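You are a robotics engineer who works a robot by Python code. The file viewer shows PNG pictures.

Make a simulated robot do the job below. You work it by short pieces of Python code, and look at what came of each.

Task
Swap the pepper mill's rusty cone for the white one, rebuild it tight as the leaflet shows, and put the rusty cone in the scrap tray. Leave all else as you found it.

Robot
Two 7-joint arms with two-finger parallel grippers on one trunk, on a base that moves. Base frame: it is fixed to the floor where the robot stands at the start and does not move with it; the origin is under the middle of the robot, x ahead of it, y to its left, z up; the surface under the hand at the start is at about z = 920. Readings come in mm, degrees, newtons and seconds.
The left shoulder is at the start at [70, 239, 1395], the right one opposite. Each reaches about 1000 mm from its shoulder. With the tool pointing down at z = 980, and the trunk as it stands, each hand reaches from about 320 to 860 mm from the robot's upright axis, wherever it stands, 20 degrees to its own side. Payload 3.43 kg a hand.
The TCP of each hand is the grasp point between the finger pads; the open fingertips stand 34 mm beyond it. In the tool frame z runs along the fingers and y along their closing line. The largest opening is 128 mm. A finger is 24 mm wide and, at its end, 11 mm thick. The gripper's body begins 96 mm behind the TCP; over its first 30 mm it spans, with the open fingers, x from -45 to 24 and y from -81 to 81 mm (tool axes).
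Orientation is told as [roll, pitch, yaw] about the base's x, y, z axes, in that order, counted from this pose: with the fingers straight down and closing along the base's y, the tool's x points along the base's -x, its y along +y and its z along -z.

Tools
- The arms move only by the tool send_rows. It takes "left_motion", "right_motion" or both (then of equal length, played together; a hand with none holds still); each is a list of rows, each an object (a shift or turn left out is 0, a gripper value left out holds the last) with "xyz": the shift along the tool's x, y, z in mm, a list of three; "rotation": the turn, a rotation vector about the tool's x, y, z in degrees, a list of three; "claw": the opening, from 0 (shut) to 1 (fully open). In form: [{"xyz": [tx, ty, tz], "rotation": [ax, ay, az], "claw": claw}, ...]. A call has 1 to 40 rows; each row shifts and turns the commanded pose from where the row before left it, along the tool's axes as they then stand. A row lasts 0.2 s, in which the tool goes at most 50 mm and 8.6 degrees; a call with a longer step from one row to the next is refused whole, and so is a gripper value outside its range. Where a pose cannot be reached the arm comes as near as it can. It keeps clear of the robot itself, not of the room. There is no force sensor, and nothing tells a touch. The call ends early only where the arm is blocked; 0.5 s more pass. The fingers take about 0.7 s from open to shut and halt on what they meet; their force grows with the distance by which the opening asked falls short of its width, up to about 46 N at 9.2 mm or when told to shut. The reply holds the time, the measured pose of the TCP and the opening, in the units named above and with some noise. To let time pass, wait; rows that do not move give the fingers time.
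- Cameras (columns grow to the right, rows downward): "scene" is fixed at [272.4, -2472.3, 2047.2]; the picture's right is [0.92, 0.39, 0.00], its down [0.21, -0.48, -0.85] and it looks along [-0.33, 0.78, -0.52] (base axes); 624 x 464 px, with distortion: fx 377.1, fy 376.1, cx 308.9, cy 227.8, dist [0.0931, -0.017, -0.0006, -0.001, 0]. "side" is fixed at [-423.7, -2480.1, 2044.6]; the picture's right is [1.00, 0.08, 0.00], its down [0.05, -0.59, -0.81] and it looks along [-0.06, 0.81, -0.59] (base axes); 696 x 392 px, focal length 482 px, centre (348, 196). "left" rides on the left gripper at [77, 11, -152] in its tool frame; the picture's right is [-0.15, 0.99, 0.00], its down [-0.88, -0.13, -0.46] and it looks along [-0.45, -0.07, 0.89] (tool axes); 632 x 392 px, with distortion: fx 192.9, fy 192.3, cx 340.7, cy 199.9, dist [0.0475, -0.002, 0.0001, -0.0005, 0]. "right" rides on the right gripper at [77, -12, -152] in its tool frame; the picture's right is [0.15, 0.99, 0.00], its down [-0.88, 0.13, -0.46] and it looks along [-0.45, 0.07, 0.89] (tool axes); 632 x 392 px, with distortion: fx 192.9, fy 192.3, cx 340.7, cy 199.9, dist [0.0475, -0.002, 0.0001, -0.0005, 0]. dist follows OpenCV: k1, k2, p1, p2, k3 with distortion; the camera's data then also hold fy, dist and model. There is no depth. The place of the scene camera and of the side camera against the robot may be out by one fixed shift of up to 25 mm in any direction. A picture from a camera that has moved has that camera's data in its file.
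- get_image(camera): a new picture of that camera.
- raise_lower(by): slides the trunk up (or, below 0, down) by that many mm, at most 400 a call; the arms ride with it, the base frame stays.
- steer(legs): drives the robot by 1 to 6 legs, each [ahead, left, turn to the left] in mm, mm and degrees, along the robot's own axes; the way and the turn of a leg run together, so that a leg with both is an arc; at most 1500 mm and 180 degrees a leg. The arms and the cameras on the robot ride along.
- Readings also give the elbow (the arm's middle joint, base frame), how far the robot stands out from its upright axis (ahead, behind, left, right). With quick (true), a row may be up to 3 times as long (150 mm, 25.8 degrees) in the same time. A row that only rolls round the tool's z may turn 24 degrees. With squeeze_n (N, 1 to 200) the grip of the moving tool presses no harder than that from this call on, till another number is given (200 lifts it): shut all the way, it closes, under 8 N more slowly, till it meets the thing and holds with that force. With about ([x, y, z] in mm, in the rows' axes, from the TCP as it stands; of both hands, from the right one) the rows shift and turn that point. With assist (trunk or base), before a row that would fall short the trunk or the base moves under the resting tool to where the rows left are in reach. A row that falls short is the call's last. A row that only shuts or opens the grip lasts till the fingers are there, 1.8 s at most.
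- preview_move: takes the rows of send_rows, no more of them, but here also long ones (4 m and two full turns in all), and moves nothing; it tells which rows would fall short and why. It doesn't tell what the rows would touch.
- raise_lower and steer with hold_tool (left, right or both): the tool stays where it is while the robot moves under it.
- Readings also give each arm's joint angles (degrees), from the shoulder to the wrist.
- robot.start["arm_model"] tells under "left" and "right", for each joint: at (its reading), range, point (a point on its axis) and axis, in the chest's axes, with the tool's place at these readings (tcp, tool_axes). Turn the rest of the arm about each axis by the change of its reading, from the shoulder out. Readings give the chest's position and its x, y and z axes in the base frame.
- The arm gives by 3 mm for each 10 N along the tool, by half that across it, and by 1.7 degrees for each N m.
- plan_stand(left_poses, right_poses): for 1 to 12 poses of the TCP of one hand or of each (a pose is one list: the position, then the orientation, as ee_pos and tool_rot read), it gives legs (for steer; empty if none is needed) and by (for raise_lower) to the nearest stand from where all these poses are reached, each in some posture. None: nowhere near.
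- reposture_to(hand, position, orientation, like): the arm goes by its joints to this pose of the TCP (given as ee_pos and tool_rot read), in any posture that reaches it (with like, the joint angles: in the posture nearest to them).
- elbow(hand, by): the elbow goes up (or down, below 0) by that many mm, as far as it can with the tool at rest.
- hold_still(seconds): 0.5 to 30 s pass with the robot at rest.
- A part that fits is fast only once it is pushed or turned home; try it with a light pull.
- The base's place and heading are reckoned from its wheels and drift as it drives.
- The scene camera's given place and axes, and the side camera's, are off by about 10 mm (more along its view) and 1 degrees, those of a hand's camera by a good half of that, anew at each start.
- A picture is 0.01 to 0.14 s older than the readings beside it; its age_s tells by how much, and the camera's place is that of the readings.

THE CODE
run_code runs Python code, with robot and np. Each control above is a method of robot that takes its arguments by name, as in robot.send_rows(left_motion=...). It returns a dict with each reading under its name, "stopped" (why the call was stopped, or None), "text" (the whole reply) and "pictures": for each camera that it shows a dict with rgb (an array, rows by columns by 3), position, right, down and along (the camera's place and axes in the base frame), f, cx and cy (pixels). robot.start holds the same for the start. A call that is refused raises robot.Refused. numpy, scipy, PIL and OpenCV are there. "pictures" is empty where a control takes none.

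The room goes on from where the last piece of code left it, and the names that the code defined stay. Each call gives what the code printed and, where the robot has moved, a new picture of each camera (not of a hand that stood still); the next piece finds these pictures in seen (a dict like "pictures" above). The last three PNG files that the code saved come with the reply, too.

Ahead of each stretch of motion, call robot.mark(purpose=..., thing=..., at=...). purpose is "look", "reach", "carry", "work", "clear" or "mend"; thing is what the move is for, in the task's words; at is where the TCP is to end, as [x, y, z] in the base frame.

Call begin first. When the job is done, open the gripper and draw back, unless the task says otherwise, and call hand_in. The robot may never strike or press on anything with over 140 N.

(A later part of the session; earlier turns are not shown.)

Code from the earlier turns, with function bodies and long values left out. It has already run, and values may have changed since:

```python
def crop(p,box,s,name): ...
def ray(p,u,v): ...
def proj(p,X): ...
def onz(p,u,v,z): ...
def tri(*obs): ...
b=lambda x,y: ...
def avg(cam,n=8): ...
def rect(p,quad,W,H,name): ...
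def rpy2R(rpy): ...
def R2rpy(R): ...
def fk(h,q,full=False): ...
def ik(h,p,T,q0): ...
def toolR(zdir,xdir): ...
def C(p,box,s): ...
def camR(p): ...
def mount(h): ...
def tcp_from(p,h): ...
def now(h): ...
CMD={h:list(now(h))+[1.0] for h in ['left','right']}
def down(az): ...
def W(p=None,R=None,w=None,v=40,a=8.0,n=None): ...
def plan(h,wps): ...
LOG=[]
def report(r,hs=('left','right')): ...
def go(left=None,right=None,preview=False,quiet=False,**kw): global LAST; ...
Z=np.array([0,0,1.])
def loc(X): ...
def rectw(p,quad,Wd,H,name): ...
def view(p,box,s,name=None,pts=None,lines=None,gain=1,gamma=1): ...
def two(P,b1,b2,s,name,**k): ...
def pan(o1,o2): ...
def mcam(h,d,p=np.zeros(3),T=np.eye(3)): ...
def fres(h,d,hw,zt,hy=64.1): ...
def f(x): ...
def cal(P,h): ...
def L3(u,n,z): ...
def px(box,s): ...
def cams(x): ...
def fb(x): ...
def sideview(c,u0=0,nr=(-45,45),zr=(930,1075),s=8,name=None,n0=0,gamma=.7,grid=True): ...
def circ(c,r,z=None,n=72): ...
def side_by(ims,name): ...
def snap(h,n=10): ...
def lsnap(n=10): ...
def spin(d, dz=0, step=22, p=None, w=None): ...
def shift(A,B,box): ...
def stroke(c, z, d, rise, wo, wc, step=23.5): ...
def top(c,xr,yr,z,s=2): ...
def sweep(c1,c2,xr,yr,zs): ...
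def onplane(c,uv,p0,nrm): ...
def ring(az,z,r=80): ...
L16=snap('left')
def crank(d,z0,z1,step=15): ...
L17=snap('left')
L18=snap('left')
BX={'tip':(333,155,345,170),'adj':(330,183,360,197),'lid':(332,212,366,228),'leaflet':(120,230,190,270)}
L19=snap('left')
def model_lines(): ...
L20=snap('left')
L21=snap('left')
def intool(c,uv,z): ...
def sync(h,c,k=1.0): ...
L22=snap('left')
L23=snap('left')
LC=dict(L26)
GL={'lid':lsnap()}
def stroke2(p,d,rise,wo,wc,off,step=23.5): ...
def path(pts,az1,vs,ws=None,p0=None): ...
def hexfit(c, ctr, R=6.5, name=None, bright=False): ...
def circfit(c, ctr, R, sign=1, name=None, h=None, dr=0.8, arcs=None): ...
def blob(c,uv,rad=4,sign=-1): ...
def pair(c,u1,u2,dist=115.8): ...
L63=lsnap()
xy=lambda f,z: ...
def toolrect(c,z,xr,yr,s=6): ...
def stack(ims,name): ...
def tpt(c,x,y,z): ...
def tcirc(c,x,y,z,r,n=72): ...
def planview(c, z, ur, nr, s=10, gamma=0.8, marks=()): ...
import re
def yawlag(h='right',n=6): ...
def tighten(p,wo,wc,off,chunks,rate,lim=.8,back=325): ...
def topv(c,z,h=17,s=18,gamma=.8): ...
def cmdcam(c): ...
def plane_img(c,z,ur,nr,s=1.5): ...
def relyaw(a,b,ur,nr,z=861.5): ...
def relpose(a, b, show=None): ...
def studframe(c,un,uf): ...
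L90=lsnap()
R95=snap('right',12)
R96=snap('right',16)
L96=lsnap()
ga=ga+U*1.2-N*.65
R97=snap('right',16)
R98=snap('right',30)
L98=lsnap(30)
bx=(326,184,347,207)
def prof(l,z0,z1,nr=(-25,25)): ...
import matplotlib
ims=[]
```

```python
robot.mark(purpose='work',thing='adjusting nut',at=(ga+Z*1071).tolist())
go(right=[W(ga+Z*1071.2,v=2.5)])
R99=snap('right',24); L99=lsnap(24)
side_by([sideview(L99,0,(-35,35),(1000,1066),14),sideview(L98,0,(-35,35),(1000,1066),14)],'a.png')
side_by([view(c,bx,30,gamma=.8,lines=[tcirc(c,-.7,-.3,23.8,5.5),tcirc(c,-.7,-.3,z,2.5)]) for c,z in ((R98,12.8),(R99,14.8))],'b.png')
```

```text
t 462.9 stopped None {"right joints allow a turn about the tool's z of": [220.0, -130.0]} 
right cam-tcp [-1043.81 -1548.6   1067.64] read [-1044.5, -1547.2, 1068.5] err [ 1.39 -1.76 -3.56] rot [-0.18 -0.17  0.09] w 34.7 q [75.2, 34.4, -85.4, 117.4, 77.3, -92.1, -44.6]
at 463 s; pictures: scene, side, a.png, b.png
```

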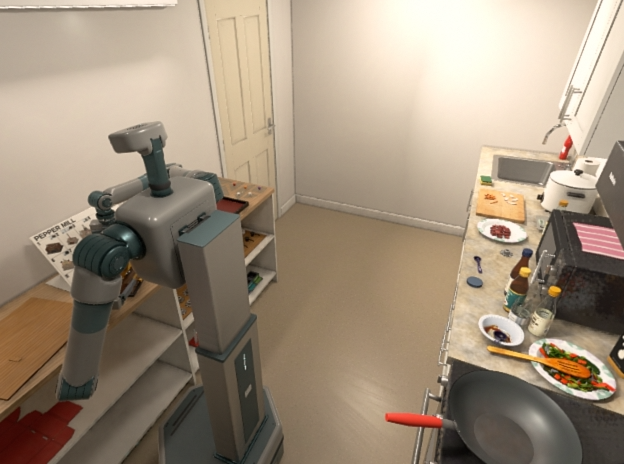

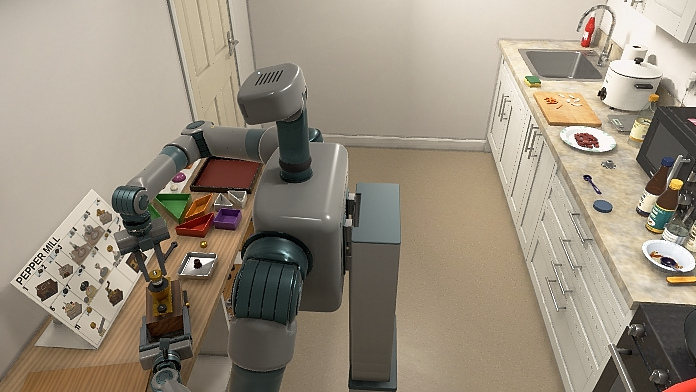

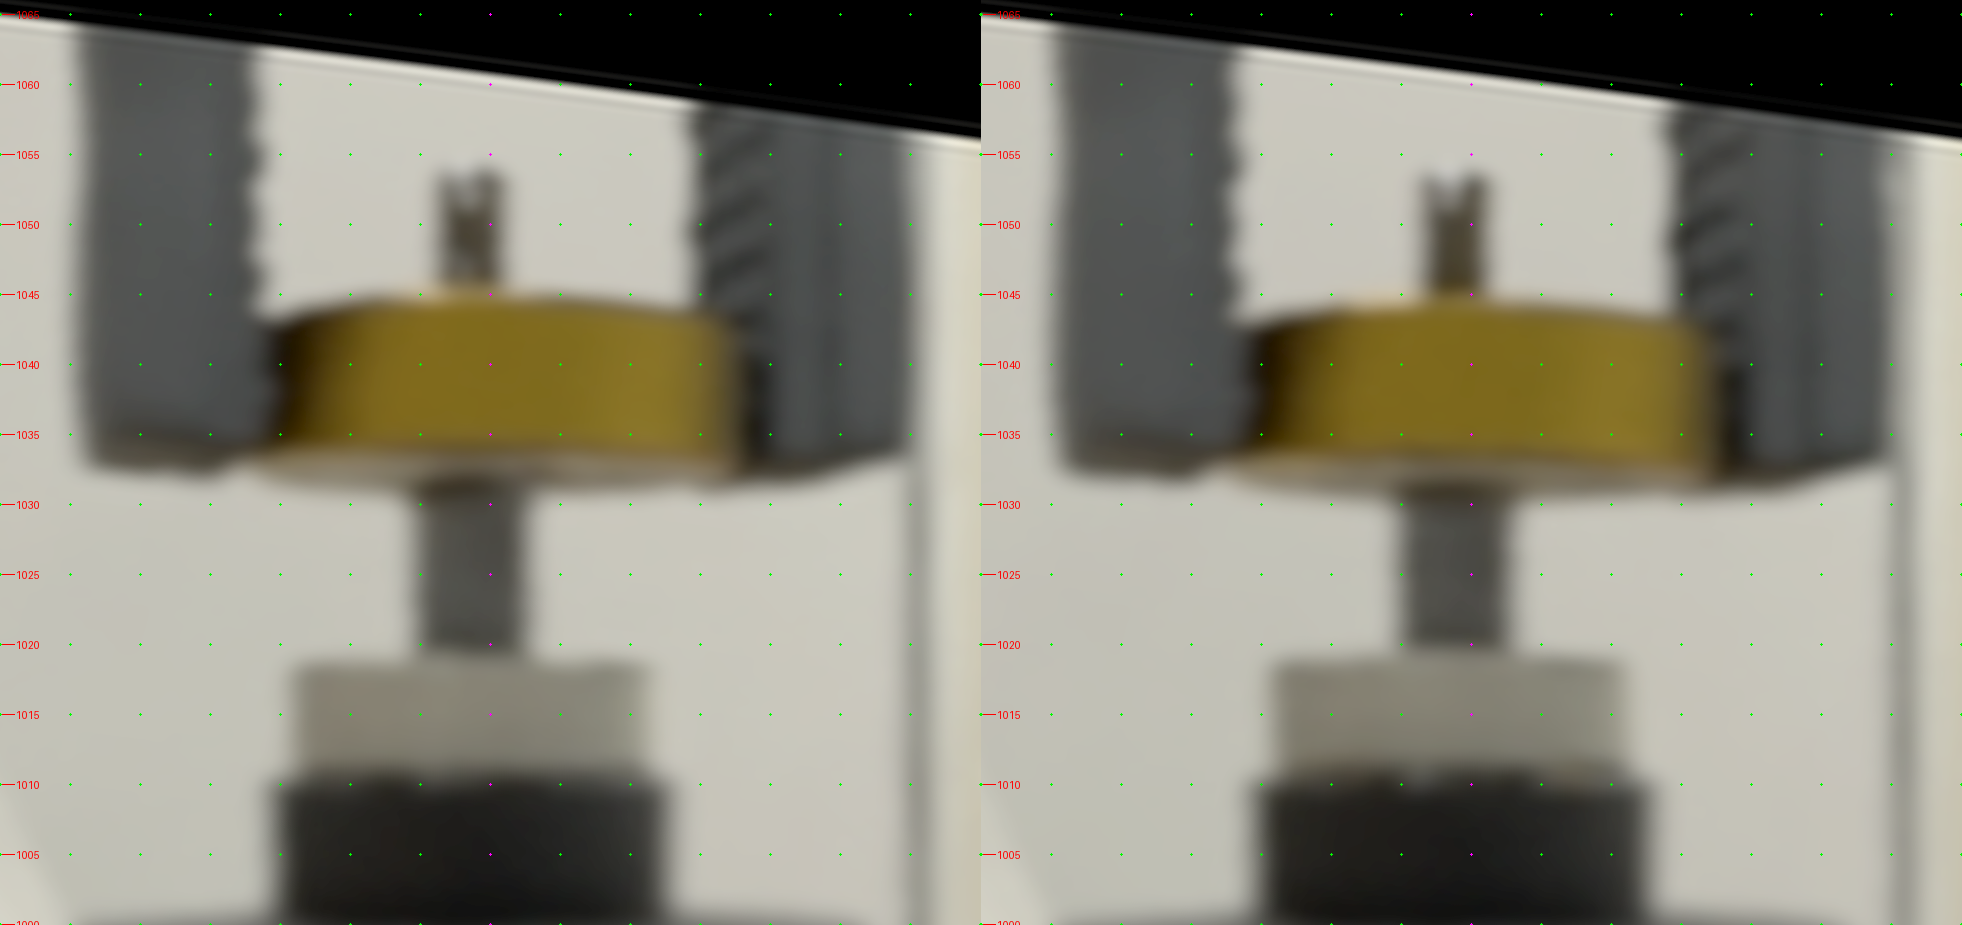

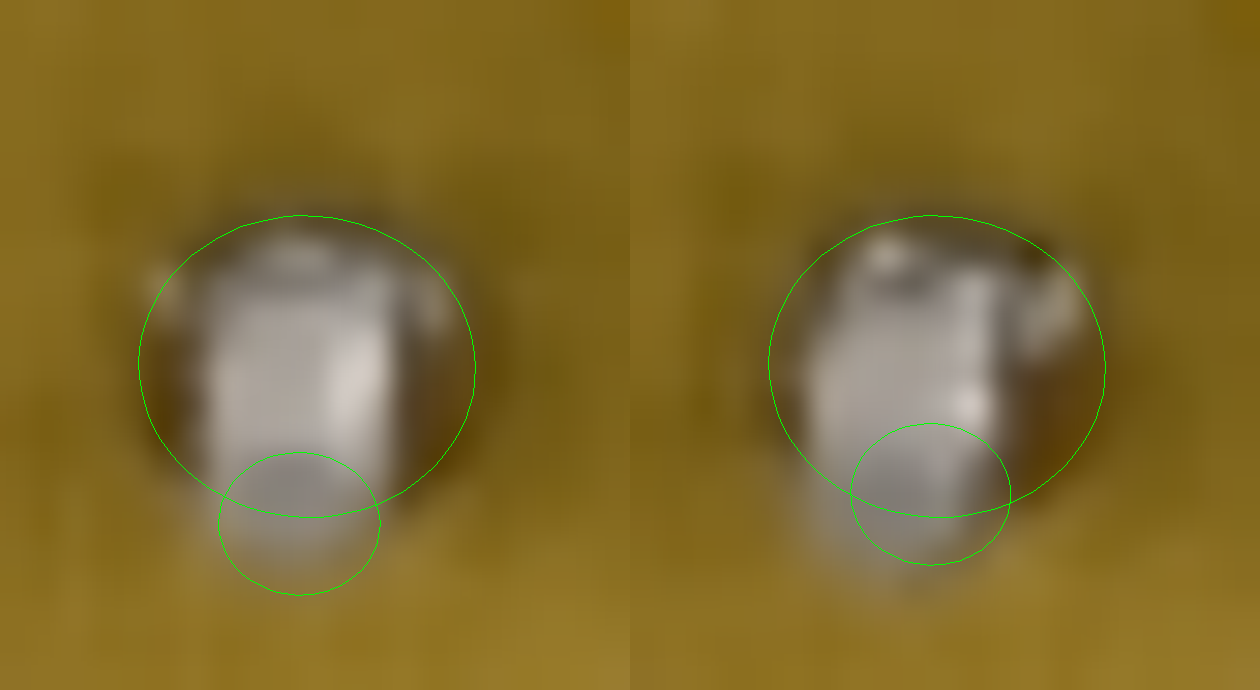

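```python
T_=CMD['right'][1]; ga=ga+T_@np.array([0.0,-1.15,0])
robot.mark(purpose='mend',thing='adjusting nut',at=(ga+Z*1071).tolist())
go(right=[W(ga+Z*1071.4)])
R100=snap('right',24); L100=lsnap(24)
side_by([sideview(L100,0,(-35,35),(1000,1066),14),view(R100,bx,30,gamma=.8,lines=[tcirc(R100,-.8,-.25,23.8,5.5),tcirc(R100,-.8,-.25,13.5,2.5)])],'a.png')
```

```text
t 463.4 stopped None {"right joints allow a turn about the tool's z of": [220.0, -130.0]} 
right cam-tcp [-1044.35 -1548.98  1069.42] read [-1044.4, -1548.2, 1070.1] err [ 1.75 -1.43 -1.98] rot [-0.18 -0.15  0.2 ] w 34.7 q [75.2, 34.3, -85.3, 117.3, 77.4, -92.1, -44.6]
at 463 s; pictures: scene, side, a.png
```

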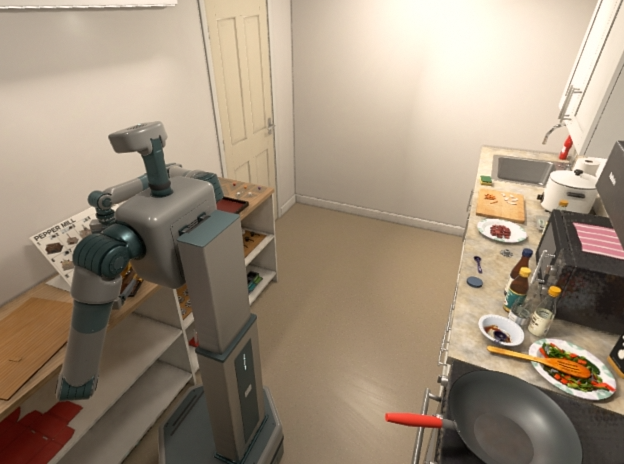

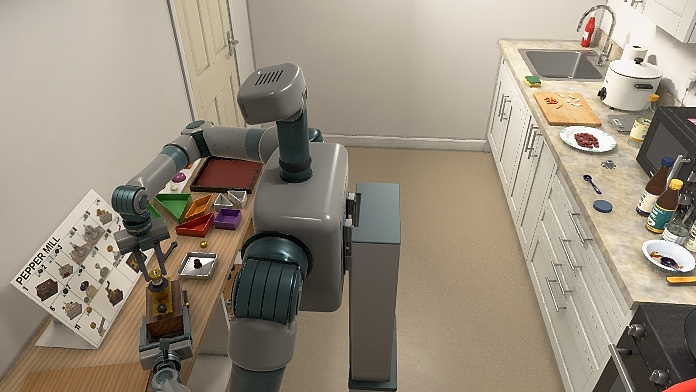

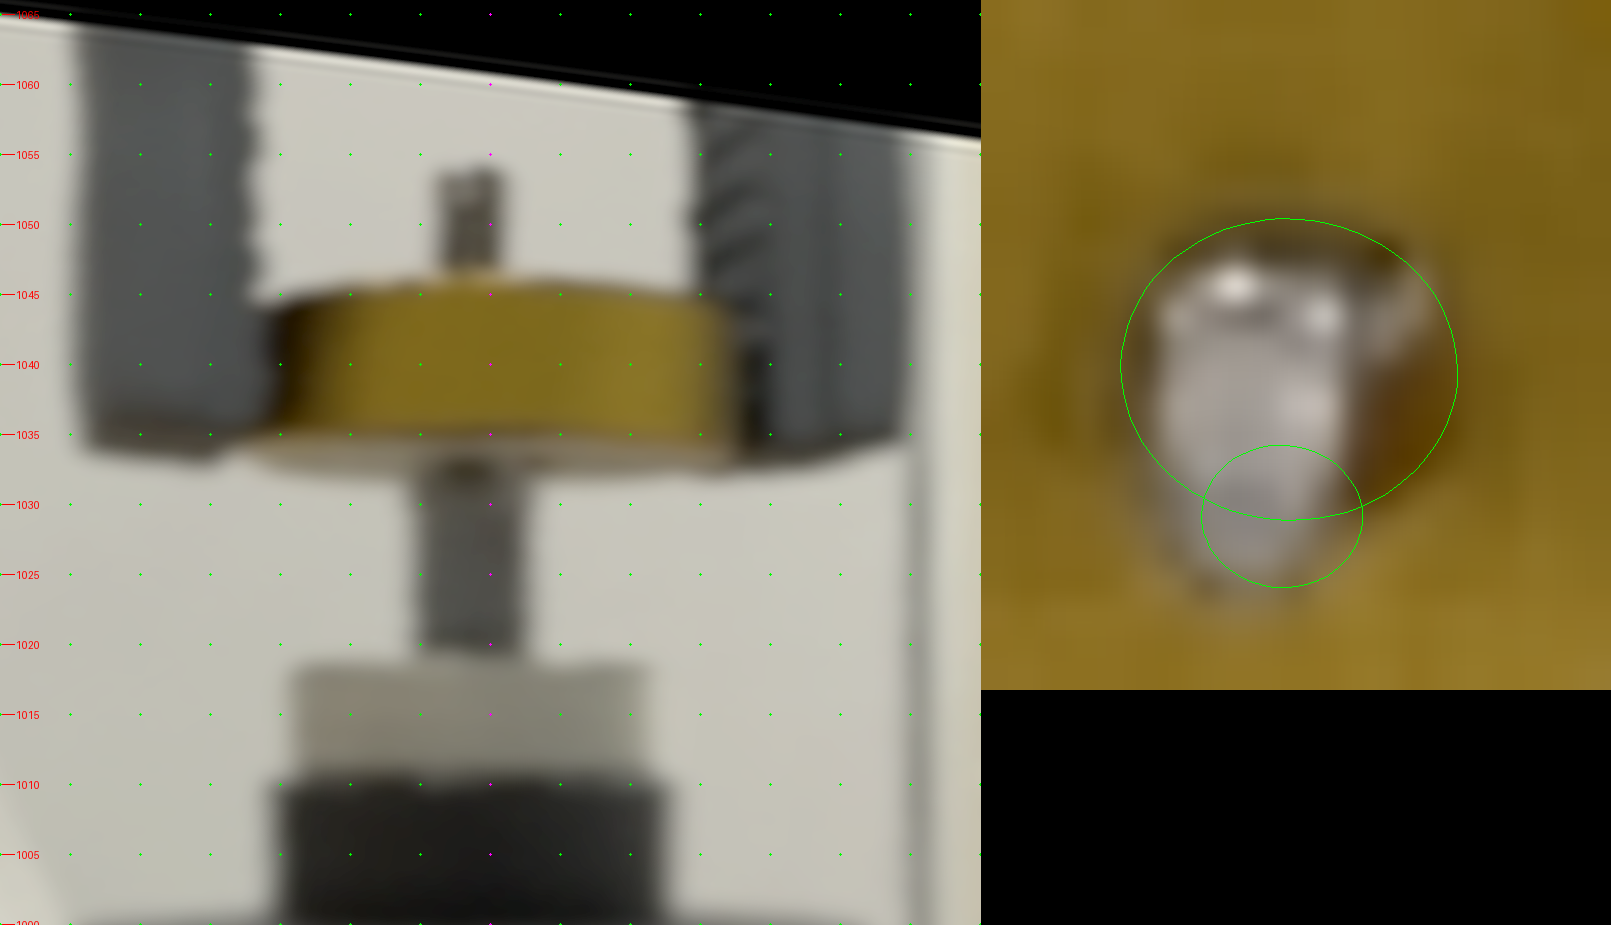

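```python
LAST=robot.hold_still(seconds=1.0); report(LAST,['right'])
R100=snap('right',24); L100=lsnap(24)
side_by([sideview(L100,0,(-35,35),(1000,1066),14),view(R100,bx,30,gamma=.8,lines=[tcirc(R100,-.8,-.25,23.8,5.5),tcirc(R100,-.8,-.25,14.6,2.5)])],'a.png')
```

```text
t 464.4 stopped None {} 
right cam-tcp [-1044.28 -1549.27  1069.5 ] read [-1044.4, -1548.4, 1070.2] err [ 1.82 -1.72 -1.9 ] rot [-0.18 -0.13  0.21] w 34.7 q [75.3, 34.3, -85.3, 117.3, 77.4, -92.1, -44.6]
at 464 s; pictures: scene, side, a.png
```

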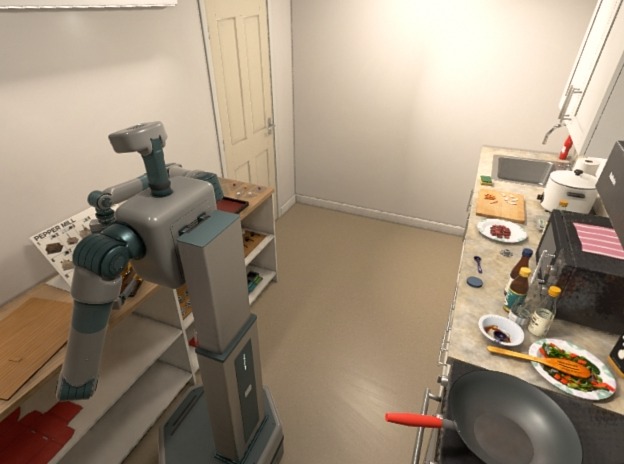

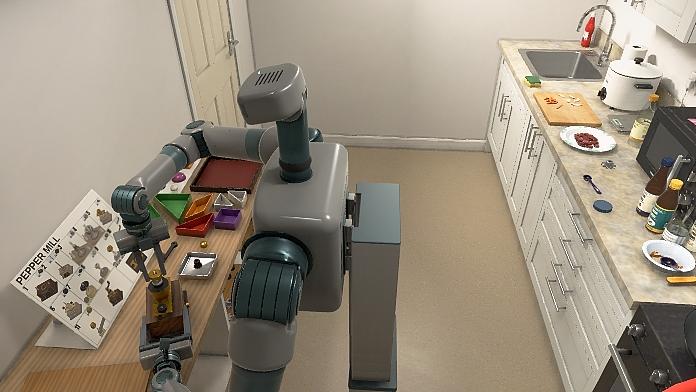

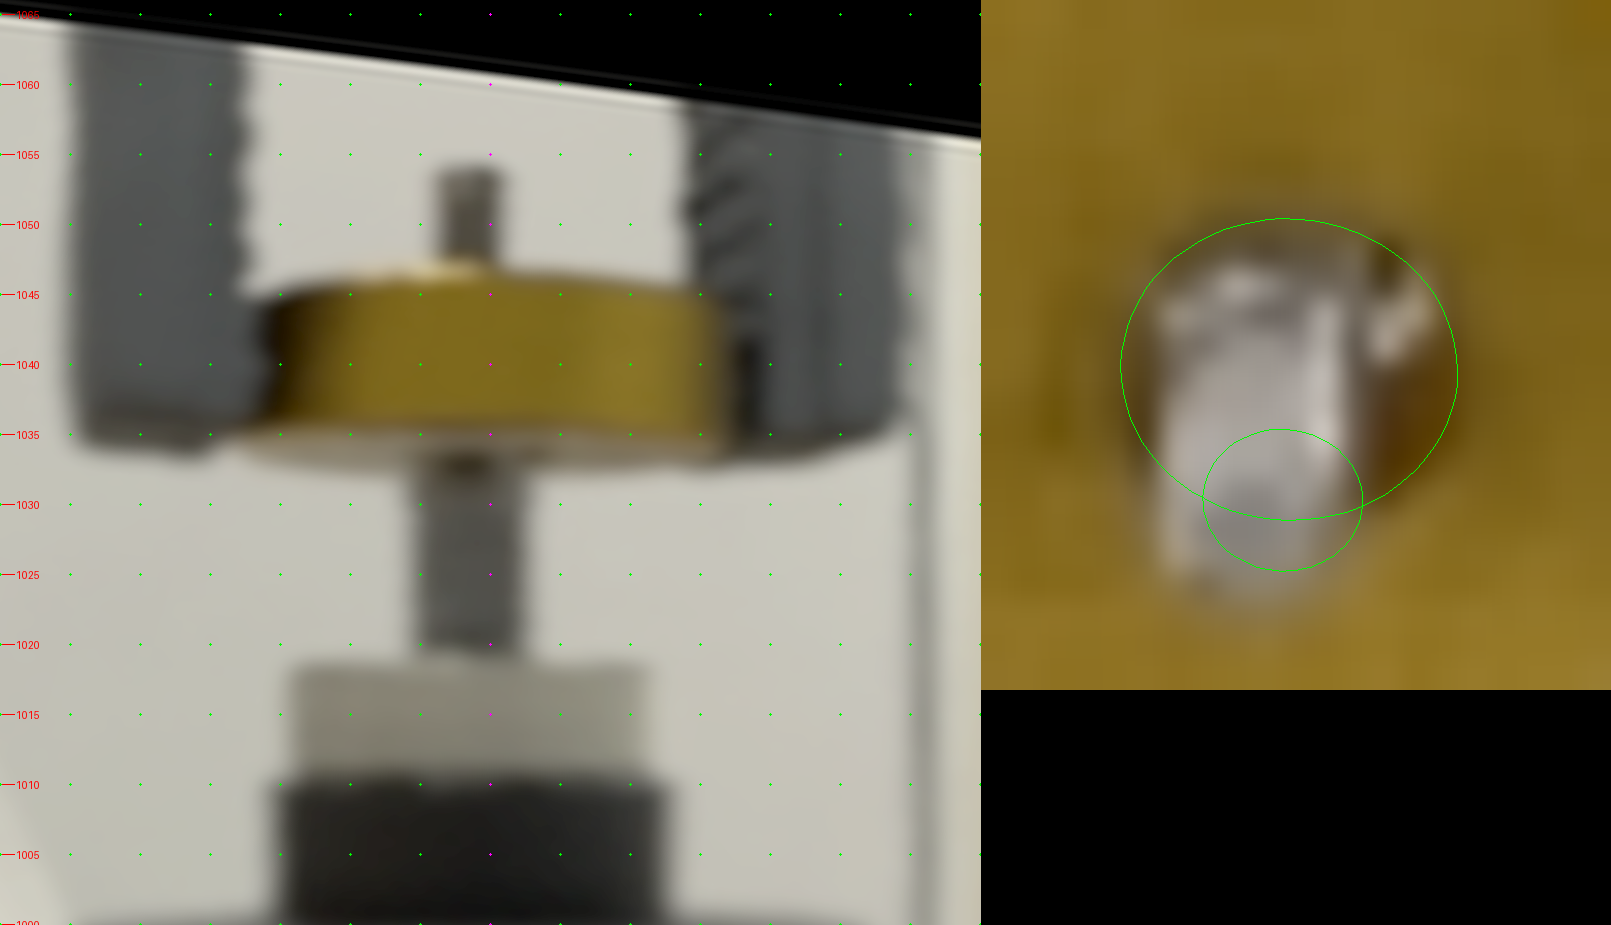

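```python
ga=ga+T_@np.array([-1.4,-0.7,0])
robot.mark(purpose='mend',thing='adjusting nut',at=(ga+Z*1070).tolist())
go(right=[W(ga+Z*1071.0,n=4)])
R101=snap('right',24); L101=lsnap(24)
side_by([sideview(L101,0,(-35,35),(1000,1066),14),view(R101,bx,30,gamma=.8,lines=[tcirc(R101,-.8,-.25,23.8,5.5),tcirc(R101,-.8,-.25,14.6,2.5),tcirc(R101,-.8,-.25,26.8,3.7)])],'a.png')
```

```text
t 465.2 stopped None {"right joints allow a turn about the tool's z of": [220.0, -130.0]} 
right cam-tcp [-1044.8  -1550.54  1070.06] read [-1045.9, -1549.4, 1069.2] err [ 0.99 -1.46 -0.94] rot [-0.24 -0.13  0.1 ] w 34.7 q [75.2, 34.2, -85.4, 117.1, 77.3, -92.0, -44.7]
at 465 s; pictures: scene, side, a.png
```

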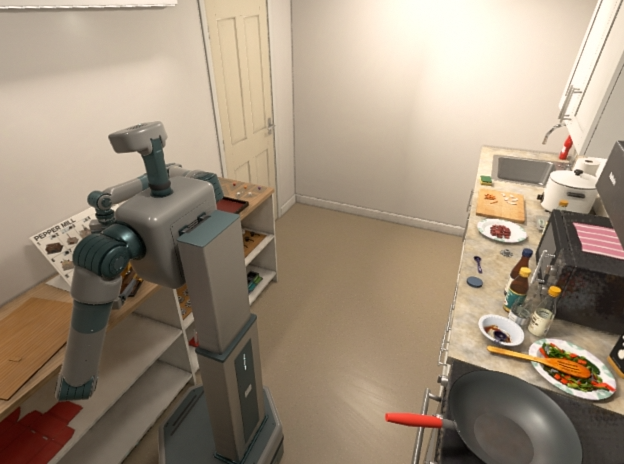

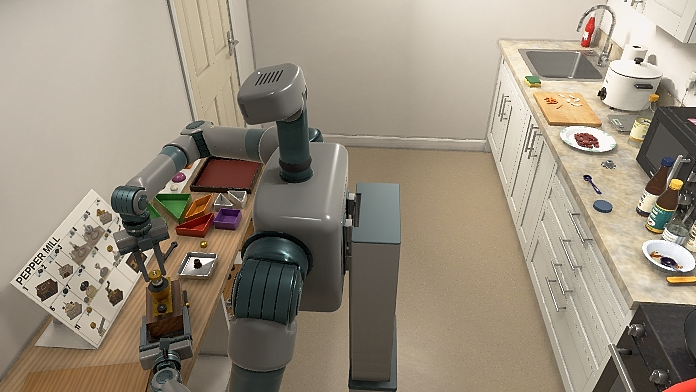

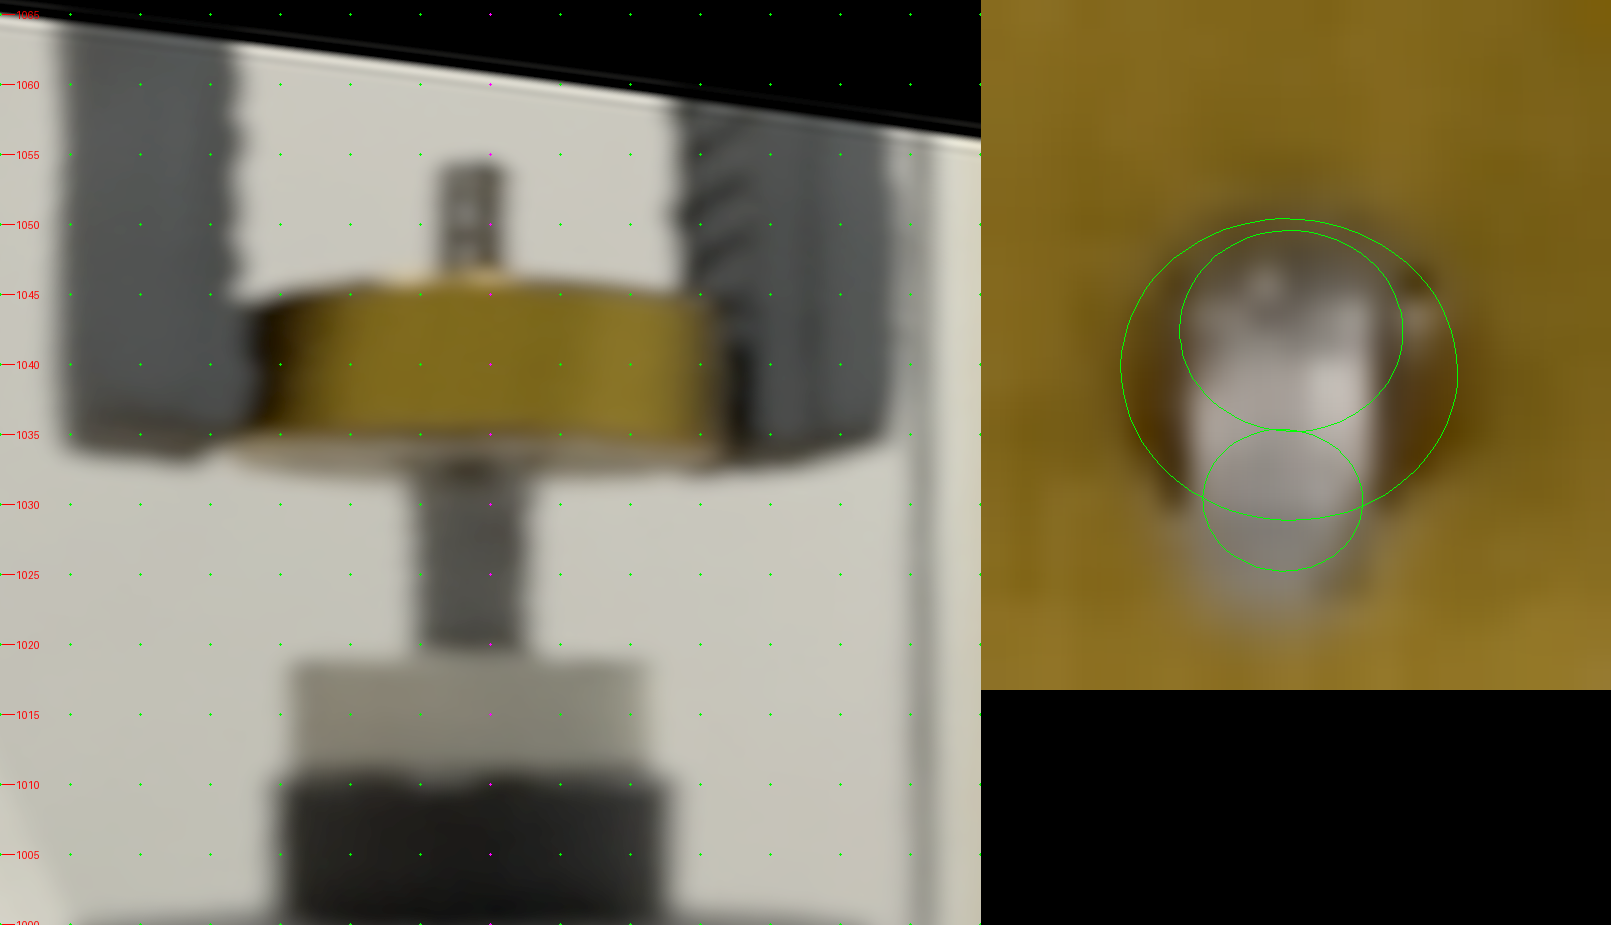

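```python
import linecache
ga=ga+T_@np.array([-1.5,0,0])
robot.mark(purpose='mend',thing='adjusting nut',at=(ga+Z*1066).tolist())
go(right=[W(ga+Z*1070.8,n=3),W(ga+Z*1066.3,v=.9)])
R102=snap('right',24); L102=lsnap(24)
side_by([sideview(L102,0,(-35,35),(1000,1066),14),view(R102,bx,30,gamma=.8,lines=[tcirc(R102,-.8,-.25,23.8,5.5),tcirc(R102,-.8,-.25,12.5,2.5),tcirc(R102,-.8,-.25,24.8,3.7)])],'a.png')
```

```text
t 466.9 stopped None {"right joints allow a turn about the tool's z of": [220.0, -130.0]} 
right cam-tcp [-1044.15 -1550.05  1068.7 ] read [-1044.9, -1552.6, 1068.0] err [0.72 0.22 2.4 ] rot [-0.04  0.14  0.17] w 34.7 q [75.0, 33.9, -85.4, 117.2, 77.1, -92.1, -44.4]
at 467 s; pictures: scene, side, a.png
```

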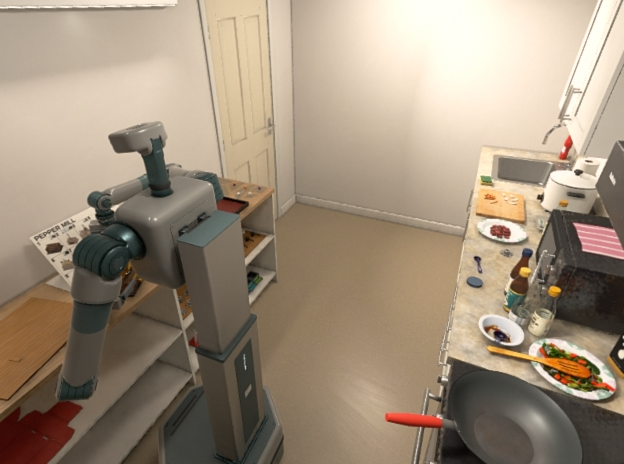

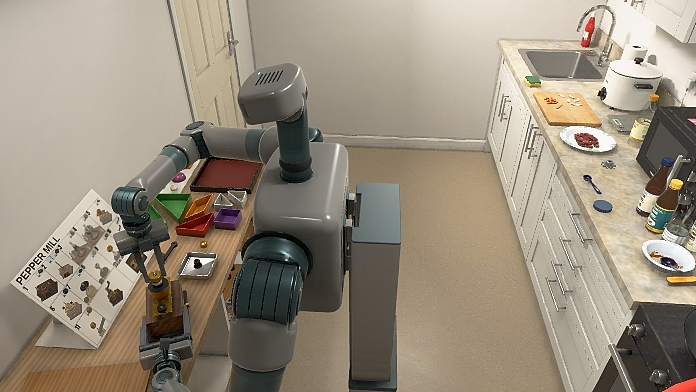

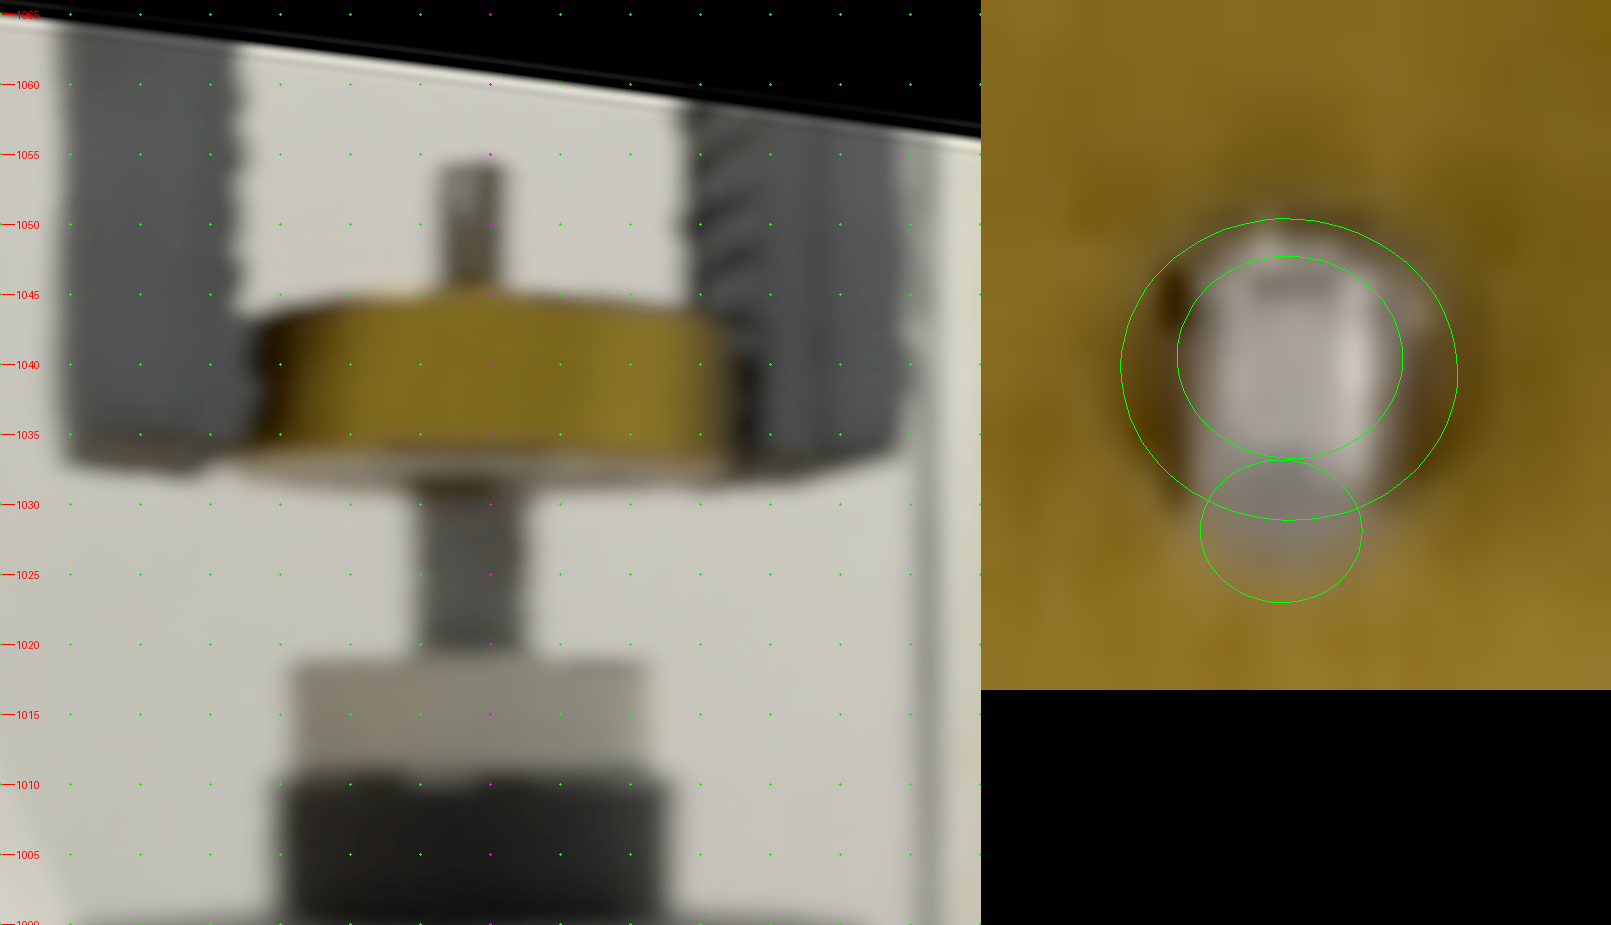

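```python
robot.mark(purpose='mend',thing='adjusting nut',at=(ga+Z*1069).tolist())
go(right=[W(ga+Z*1069.0),W(w=44)])
R103=snap('right',16); L103=lsnap(16)
side_by([sideview(L103,0,(-35,35),(1000,1066),14),view(R103,(305,165,370,225),14,gamma=.8)],'a.png')
```

```text
t 467.7 stopped None {"right joints allow a turn about the tool's z of": [220.0, -130.0]} 
right cam-tcp [-1045.07 -1550.25  1066.71] read [-1045.5, -1552.3, 1066.8] err [-0.2   0.02 -2.29] rot [-0.11 -0.01  0.15] w 43.9 q [75.0, 34.0, -85.5, 117.2, 77.0, -92.0, -44.4]
at 468 s; pictures: scene, right, side, a.png
```

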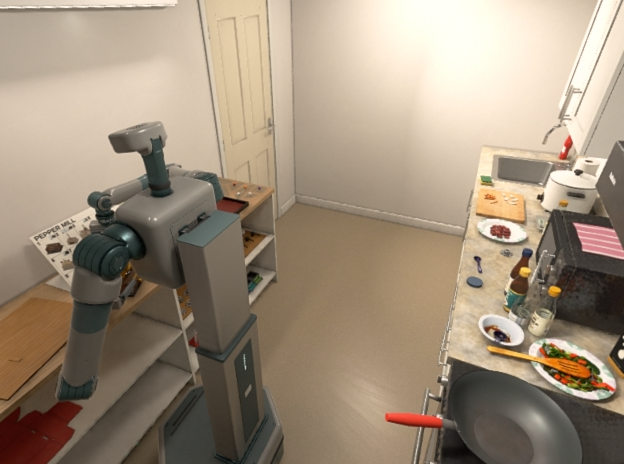

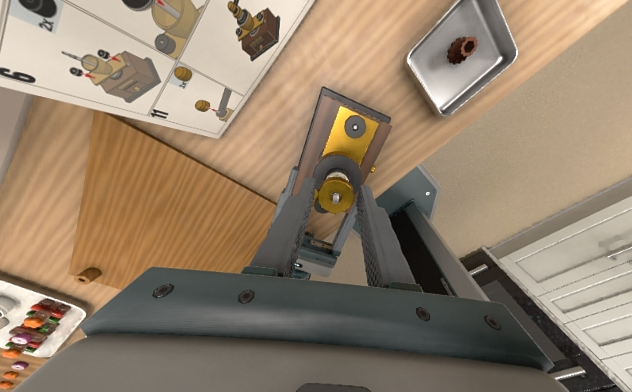

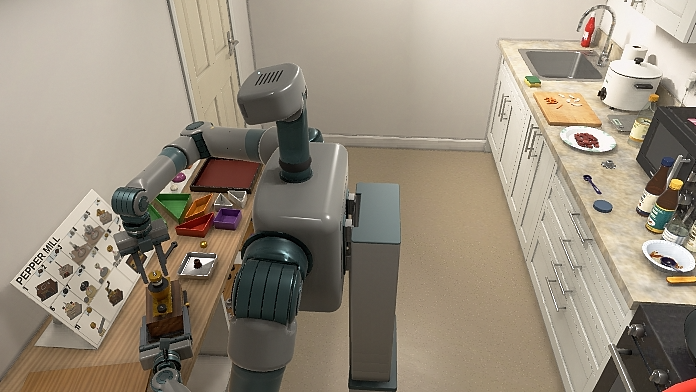

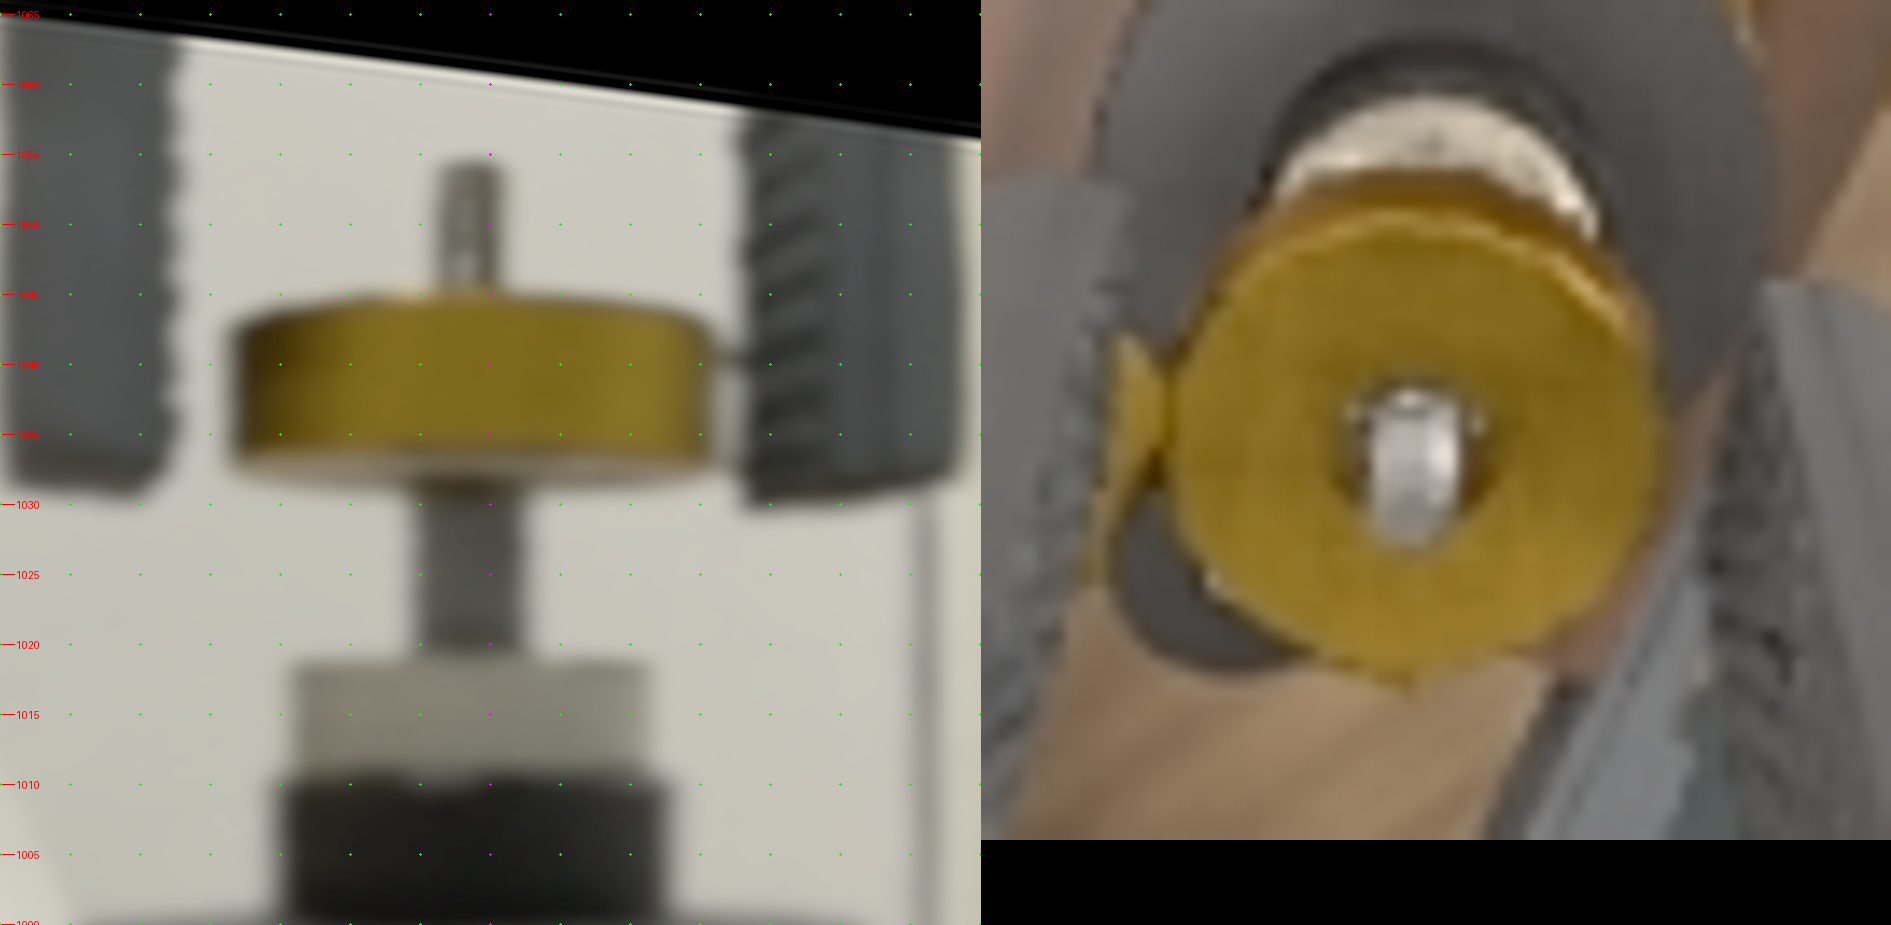

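```python
for t,c,tx in LOG:
    if 74<t<121: print(round(t,1),'Lcmd',round(c['left'][0][2],1),'read',re.search(r'left_ee_pos: (.*)',tx).group(1),re.search(r'left_tool_rot: (.*)',tx).group(1),re.search(r'left_gripper_width: (\S+)',tx).group(1))
for a,b in ((L16,L17),(L17,L18),(L18,L19),(L19,L20),(L20,L22),(L22,L23)):
    print(round(a['t']),round(b['t']),{nm:shift(a,b,bx_) for nm,bx_ in dict(BX,nut2=(322,180,336,200)).items() if nm in('leaflet','lid','tip','adj')})
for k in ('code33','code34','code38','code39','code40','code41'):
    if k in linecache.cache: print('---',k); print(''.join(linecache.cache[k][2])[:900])
side_by([view(c,(305,140,390,240),7,gamma=.6) for c in (L16,L18,L22)],'a.png')
side_by([view(c,(305,140,390,240),7,gamma=.6) for c in (L17,L19,L21)],'b.png')
```

```text
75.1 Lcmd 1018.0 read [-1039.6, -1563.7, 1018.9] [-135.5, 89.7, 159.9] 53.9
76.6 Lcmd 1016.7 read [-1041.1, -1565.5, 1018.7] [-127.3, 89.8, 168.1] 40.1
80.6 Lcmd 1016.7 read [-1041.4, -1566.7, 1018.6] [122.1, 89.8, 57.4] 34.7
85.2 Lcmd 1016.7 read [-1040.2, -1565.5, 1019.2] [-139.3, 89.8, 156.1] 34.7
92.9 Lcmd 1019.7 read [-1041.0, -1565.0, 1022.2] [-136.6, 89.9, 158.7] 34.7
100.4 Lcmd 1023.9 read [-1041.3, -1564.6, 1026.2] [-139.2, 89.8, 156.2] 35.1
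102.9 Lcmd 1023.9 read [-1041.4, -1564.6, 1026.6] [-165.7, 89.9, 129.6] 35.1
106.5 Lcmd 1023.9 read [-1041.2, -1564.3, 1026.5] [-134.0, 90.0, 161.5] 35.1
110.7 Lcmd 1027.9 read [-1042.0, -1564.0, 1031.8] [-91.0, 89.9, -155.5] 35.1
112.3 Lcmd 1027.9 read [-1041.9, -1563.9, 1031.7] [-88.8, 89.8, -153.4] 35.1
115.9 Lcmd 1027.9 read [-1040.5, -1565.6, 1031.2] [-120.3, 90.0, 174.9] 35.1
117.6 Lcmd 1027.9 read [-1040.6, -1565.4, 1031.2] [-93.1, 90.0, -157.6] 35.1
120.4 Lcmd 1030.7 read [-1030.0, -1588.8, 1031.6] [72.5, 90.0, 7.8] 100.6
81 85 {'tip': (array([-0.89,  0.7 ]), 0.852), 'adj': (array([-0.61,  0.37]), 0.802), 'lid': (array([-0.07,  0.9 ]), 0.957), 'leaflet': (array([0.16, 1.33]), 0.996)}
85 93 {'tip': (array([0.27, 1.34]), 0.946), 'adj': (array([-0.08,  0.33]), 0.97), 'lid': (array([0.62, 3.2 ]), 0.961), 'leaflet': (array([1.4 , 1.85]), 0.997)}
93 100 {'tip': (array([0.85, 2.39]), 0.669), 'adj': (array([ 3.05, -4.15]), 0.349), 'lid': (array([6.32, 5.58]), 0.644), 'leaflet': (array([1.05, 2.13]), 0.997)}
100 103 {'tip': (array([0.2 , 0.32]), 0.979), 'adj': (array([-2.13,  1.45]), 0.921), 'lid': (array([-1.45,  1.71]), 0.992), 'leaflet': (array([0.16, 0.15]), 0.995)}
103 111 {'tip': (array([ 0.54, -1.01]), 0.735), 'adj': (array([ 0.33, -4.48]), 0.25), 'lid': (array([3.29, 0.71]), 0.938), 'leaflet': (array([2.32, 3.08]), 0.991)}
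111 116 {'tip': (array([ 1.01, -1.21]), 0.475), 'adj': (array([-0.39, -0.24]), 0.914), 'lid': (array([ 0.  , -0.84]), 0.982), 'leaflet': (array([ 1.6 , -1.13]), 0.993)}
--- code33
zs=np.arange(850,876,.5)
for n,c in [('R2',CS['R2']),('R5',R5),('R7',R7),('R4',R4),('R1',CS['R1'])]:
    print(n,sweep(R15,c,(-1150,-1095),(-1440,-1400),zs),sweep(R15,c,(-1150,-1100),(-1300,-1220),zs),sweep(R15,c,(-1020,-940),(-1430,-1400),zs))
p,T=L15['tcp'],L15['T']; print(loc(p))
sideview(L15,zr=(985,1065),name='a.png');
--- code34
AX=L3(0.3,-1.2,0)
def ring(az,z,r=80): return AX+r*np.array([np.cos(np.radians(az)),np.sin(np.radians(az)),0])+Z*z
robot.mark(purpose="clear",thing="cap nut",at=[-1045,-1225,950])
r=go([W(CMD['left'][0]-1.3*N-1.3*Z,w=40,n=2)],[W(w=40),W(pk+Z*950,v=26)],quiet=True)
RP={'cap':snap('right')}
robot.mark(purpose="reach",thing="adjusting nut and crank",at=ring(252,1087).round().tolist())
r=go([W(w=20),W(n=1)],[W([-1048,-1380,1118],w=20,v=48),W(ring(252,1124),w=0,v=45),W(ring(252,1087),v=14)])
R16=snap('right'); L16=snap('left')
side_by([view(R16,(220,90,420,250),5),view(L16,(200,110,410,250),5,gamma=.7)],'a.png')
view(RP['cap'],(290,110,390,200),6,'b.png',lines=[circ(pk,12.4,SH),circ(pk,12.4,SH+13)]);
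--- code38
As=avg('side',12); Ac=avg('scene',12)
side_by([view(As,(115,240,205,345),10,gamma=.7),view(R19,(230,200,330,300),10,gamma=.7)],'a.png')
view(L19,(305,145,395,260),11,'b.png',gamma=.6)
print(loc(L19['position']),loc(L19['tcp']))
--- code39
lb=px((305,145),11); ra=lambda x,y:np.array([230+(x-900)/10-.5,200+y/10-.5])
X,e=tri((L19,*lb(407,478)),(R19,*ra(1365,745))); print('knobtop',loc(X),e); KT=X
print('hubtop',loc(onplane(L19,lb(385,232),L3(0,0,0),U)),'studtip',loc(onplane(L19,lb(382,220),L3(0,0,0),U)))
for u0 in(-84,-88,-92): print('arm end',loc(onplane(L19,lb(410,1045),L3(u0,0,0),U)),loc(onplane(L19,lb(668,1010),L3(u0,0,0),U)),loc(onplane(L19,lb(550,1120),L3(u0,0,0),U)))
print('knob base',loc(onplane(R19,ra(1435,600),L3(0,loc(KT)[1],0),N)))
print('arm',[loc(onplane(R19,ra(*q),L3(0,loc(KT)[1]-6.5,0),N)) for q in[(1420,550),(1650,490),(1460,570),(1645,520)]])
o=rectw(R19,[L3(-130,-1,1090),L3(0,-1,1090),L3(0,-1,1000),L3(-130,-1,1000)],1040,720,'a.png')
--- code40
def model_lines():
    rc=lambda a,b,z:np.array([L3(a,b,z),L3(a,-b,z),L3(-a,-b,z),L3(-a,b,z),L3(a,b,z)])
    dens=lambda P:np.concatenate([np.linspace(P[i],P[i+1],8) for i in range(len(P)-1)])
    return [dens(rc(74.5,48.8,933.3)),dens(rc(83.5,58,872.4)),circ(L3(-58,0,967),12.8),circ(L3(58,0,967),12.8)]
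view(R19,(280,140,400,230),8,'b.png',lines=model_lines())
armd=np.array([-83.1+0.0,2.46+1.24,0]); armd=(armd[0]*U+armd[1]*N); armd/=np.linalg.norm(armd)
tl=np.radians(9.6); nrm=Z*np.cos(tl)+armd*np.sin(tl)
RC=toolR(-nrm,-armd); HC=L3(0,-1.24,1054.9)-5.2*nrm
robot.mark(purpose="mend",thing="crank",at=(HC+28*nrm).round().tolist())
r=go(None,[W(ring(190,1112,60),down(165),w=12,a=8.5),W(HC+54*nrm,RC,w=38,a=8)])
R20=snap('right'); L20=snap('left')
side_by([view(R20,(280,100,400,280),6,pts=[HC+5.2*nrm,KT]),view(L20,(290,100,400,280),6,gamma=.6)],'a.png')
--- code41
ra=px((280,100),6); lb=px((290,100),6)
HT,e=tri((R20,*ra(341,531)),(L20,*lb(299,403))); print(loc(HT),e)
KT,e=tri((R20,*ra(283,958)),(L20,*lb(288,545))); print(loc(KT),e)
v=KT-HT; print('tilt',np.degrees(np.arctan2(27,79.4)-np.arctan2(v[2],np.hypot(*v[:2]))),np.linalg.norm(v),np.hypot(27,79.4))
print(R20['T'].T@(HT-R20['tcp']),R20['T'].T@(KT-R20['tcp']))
at 468 s; pictures: a.png, b.png
```

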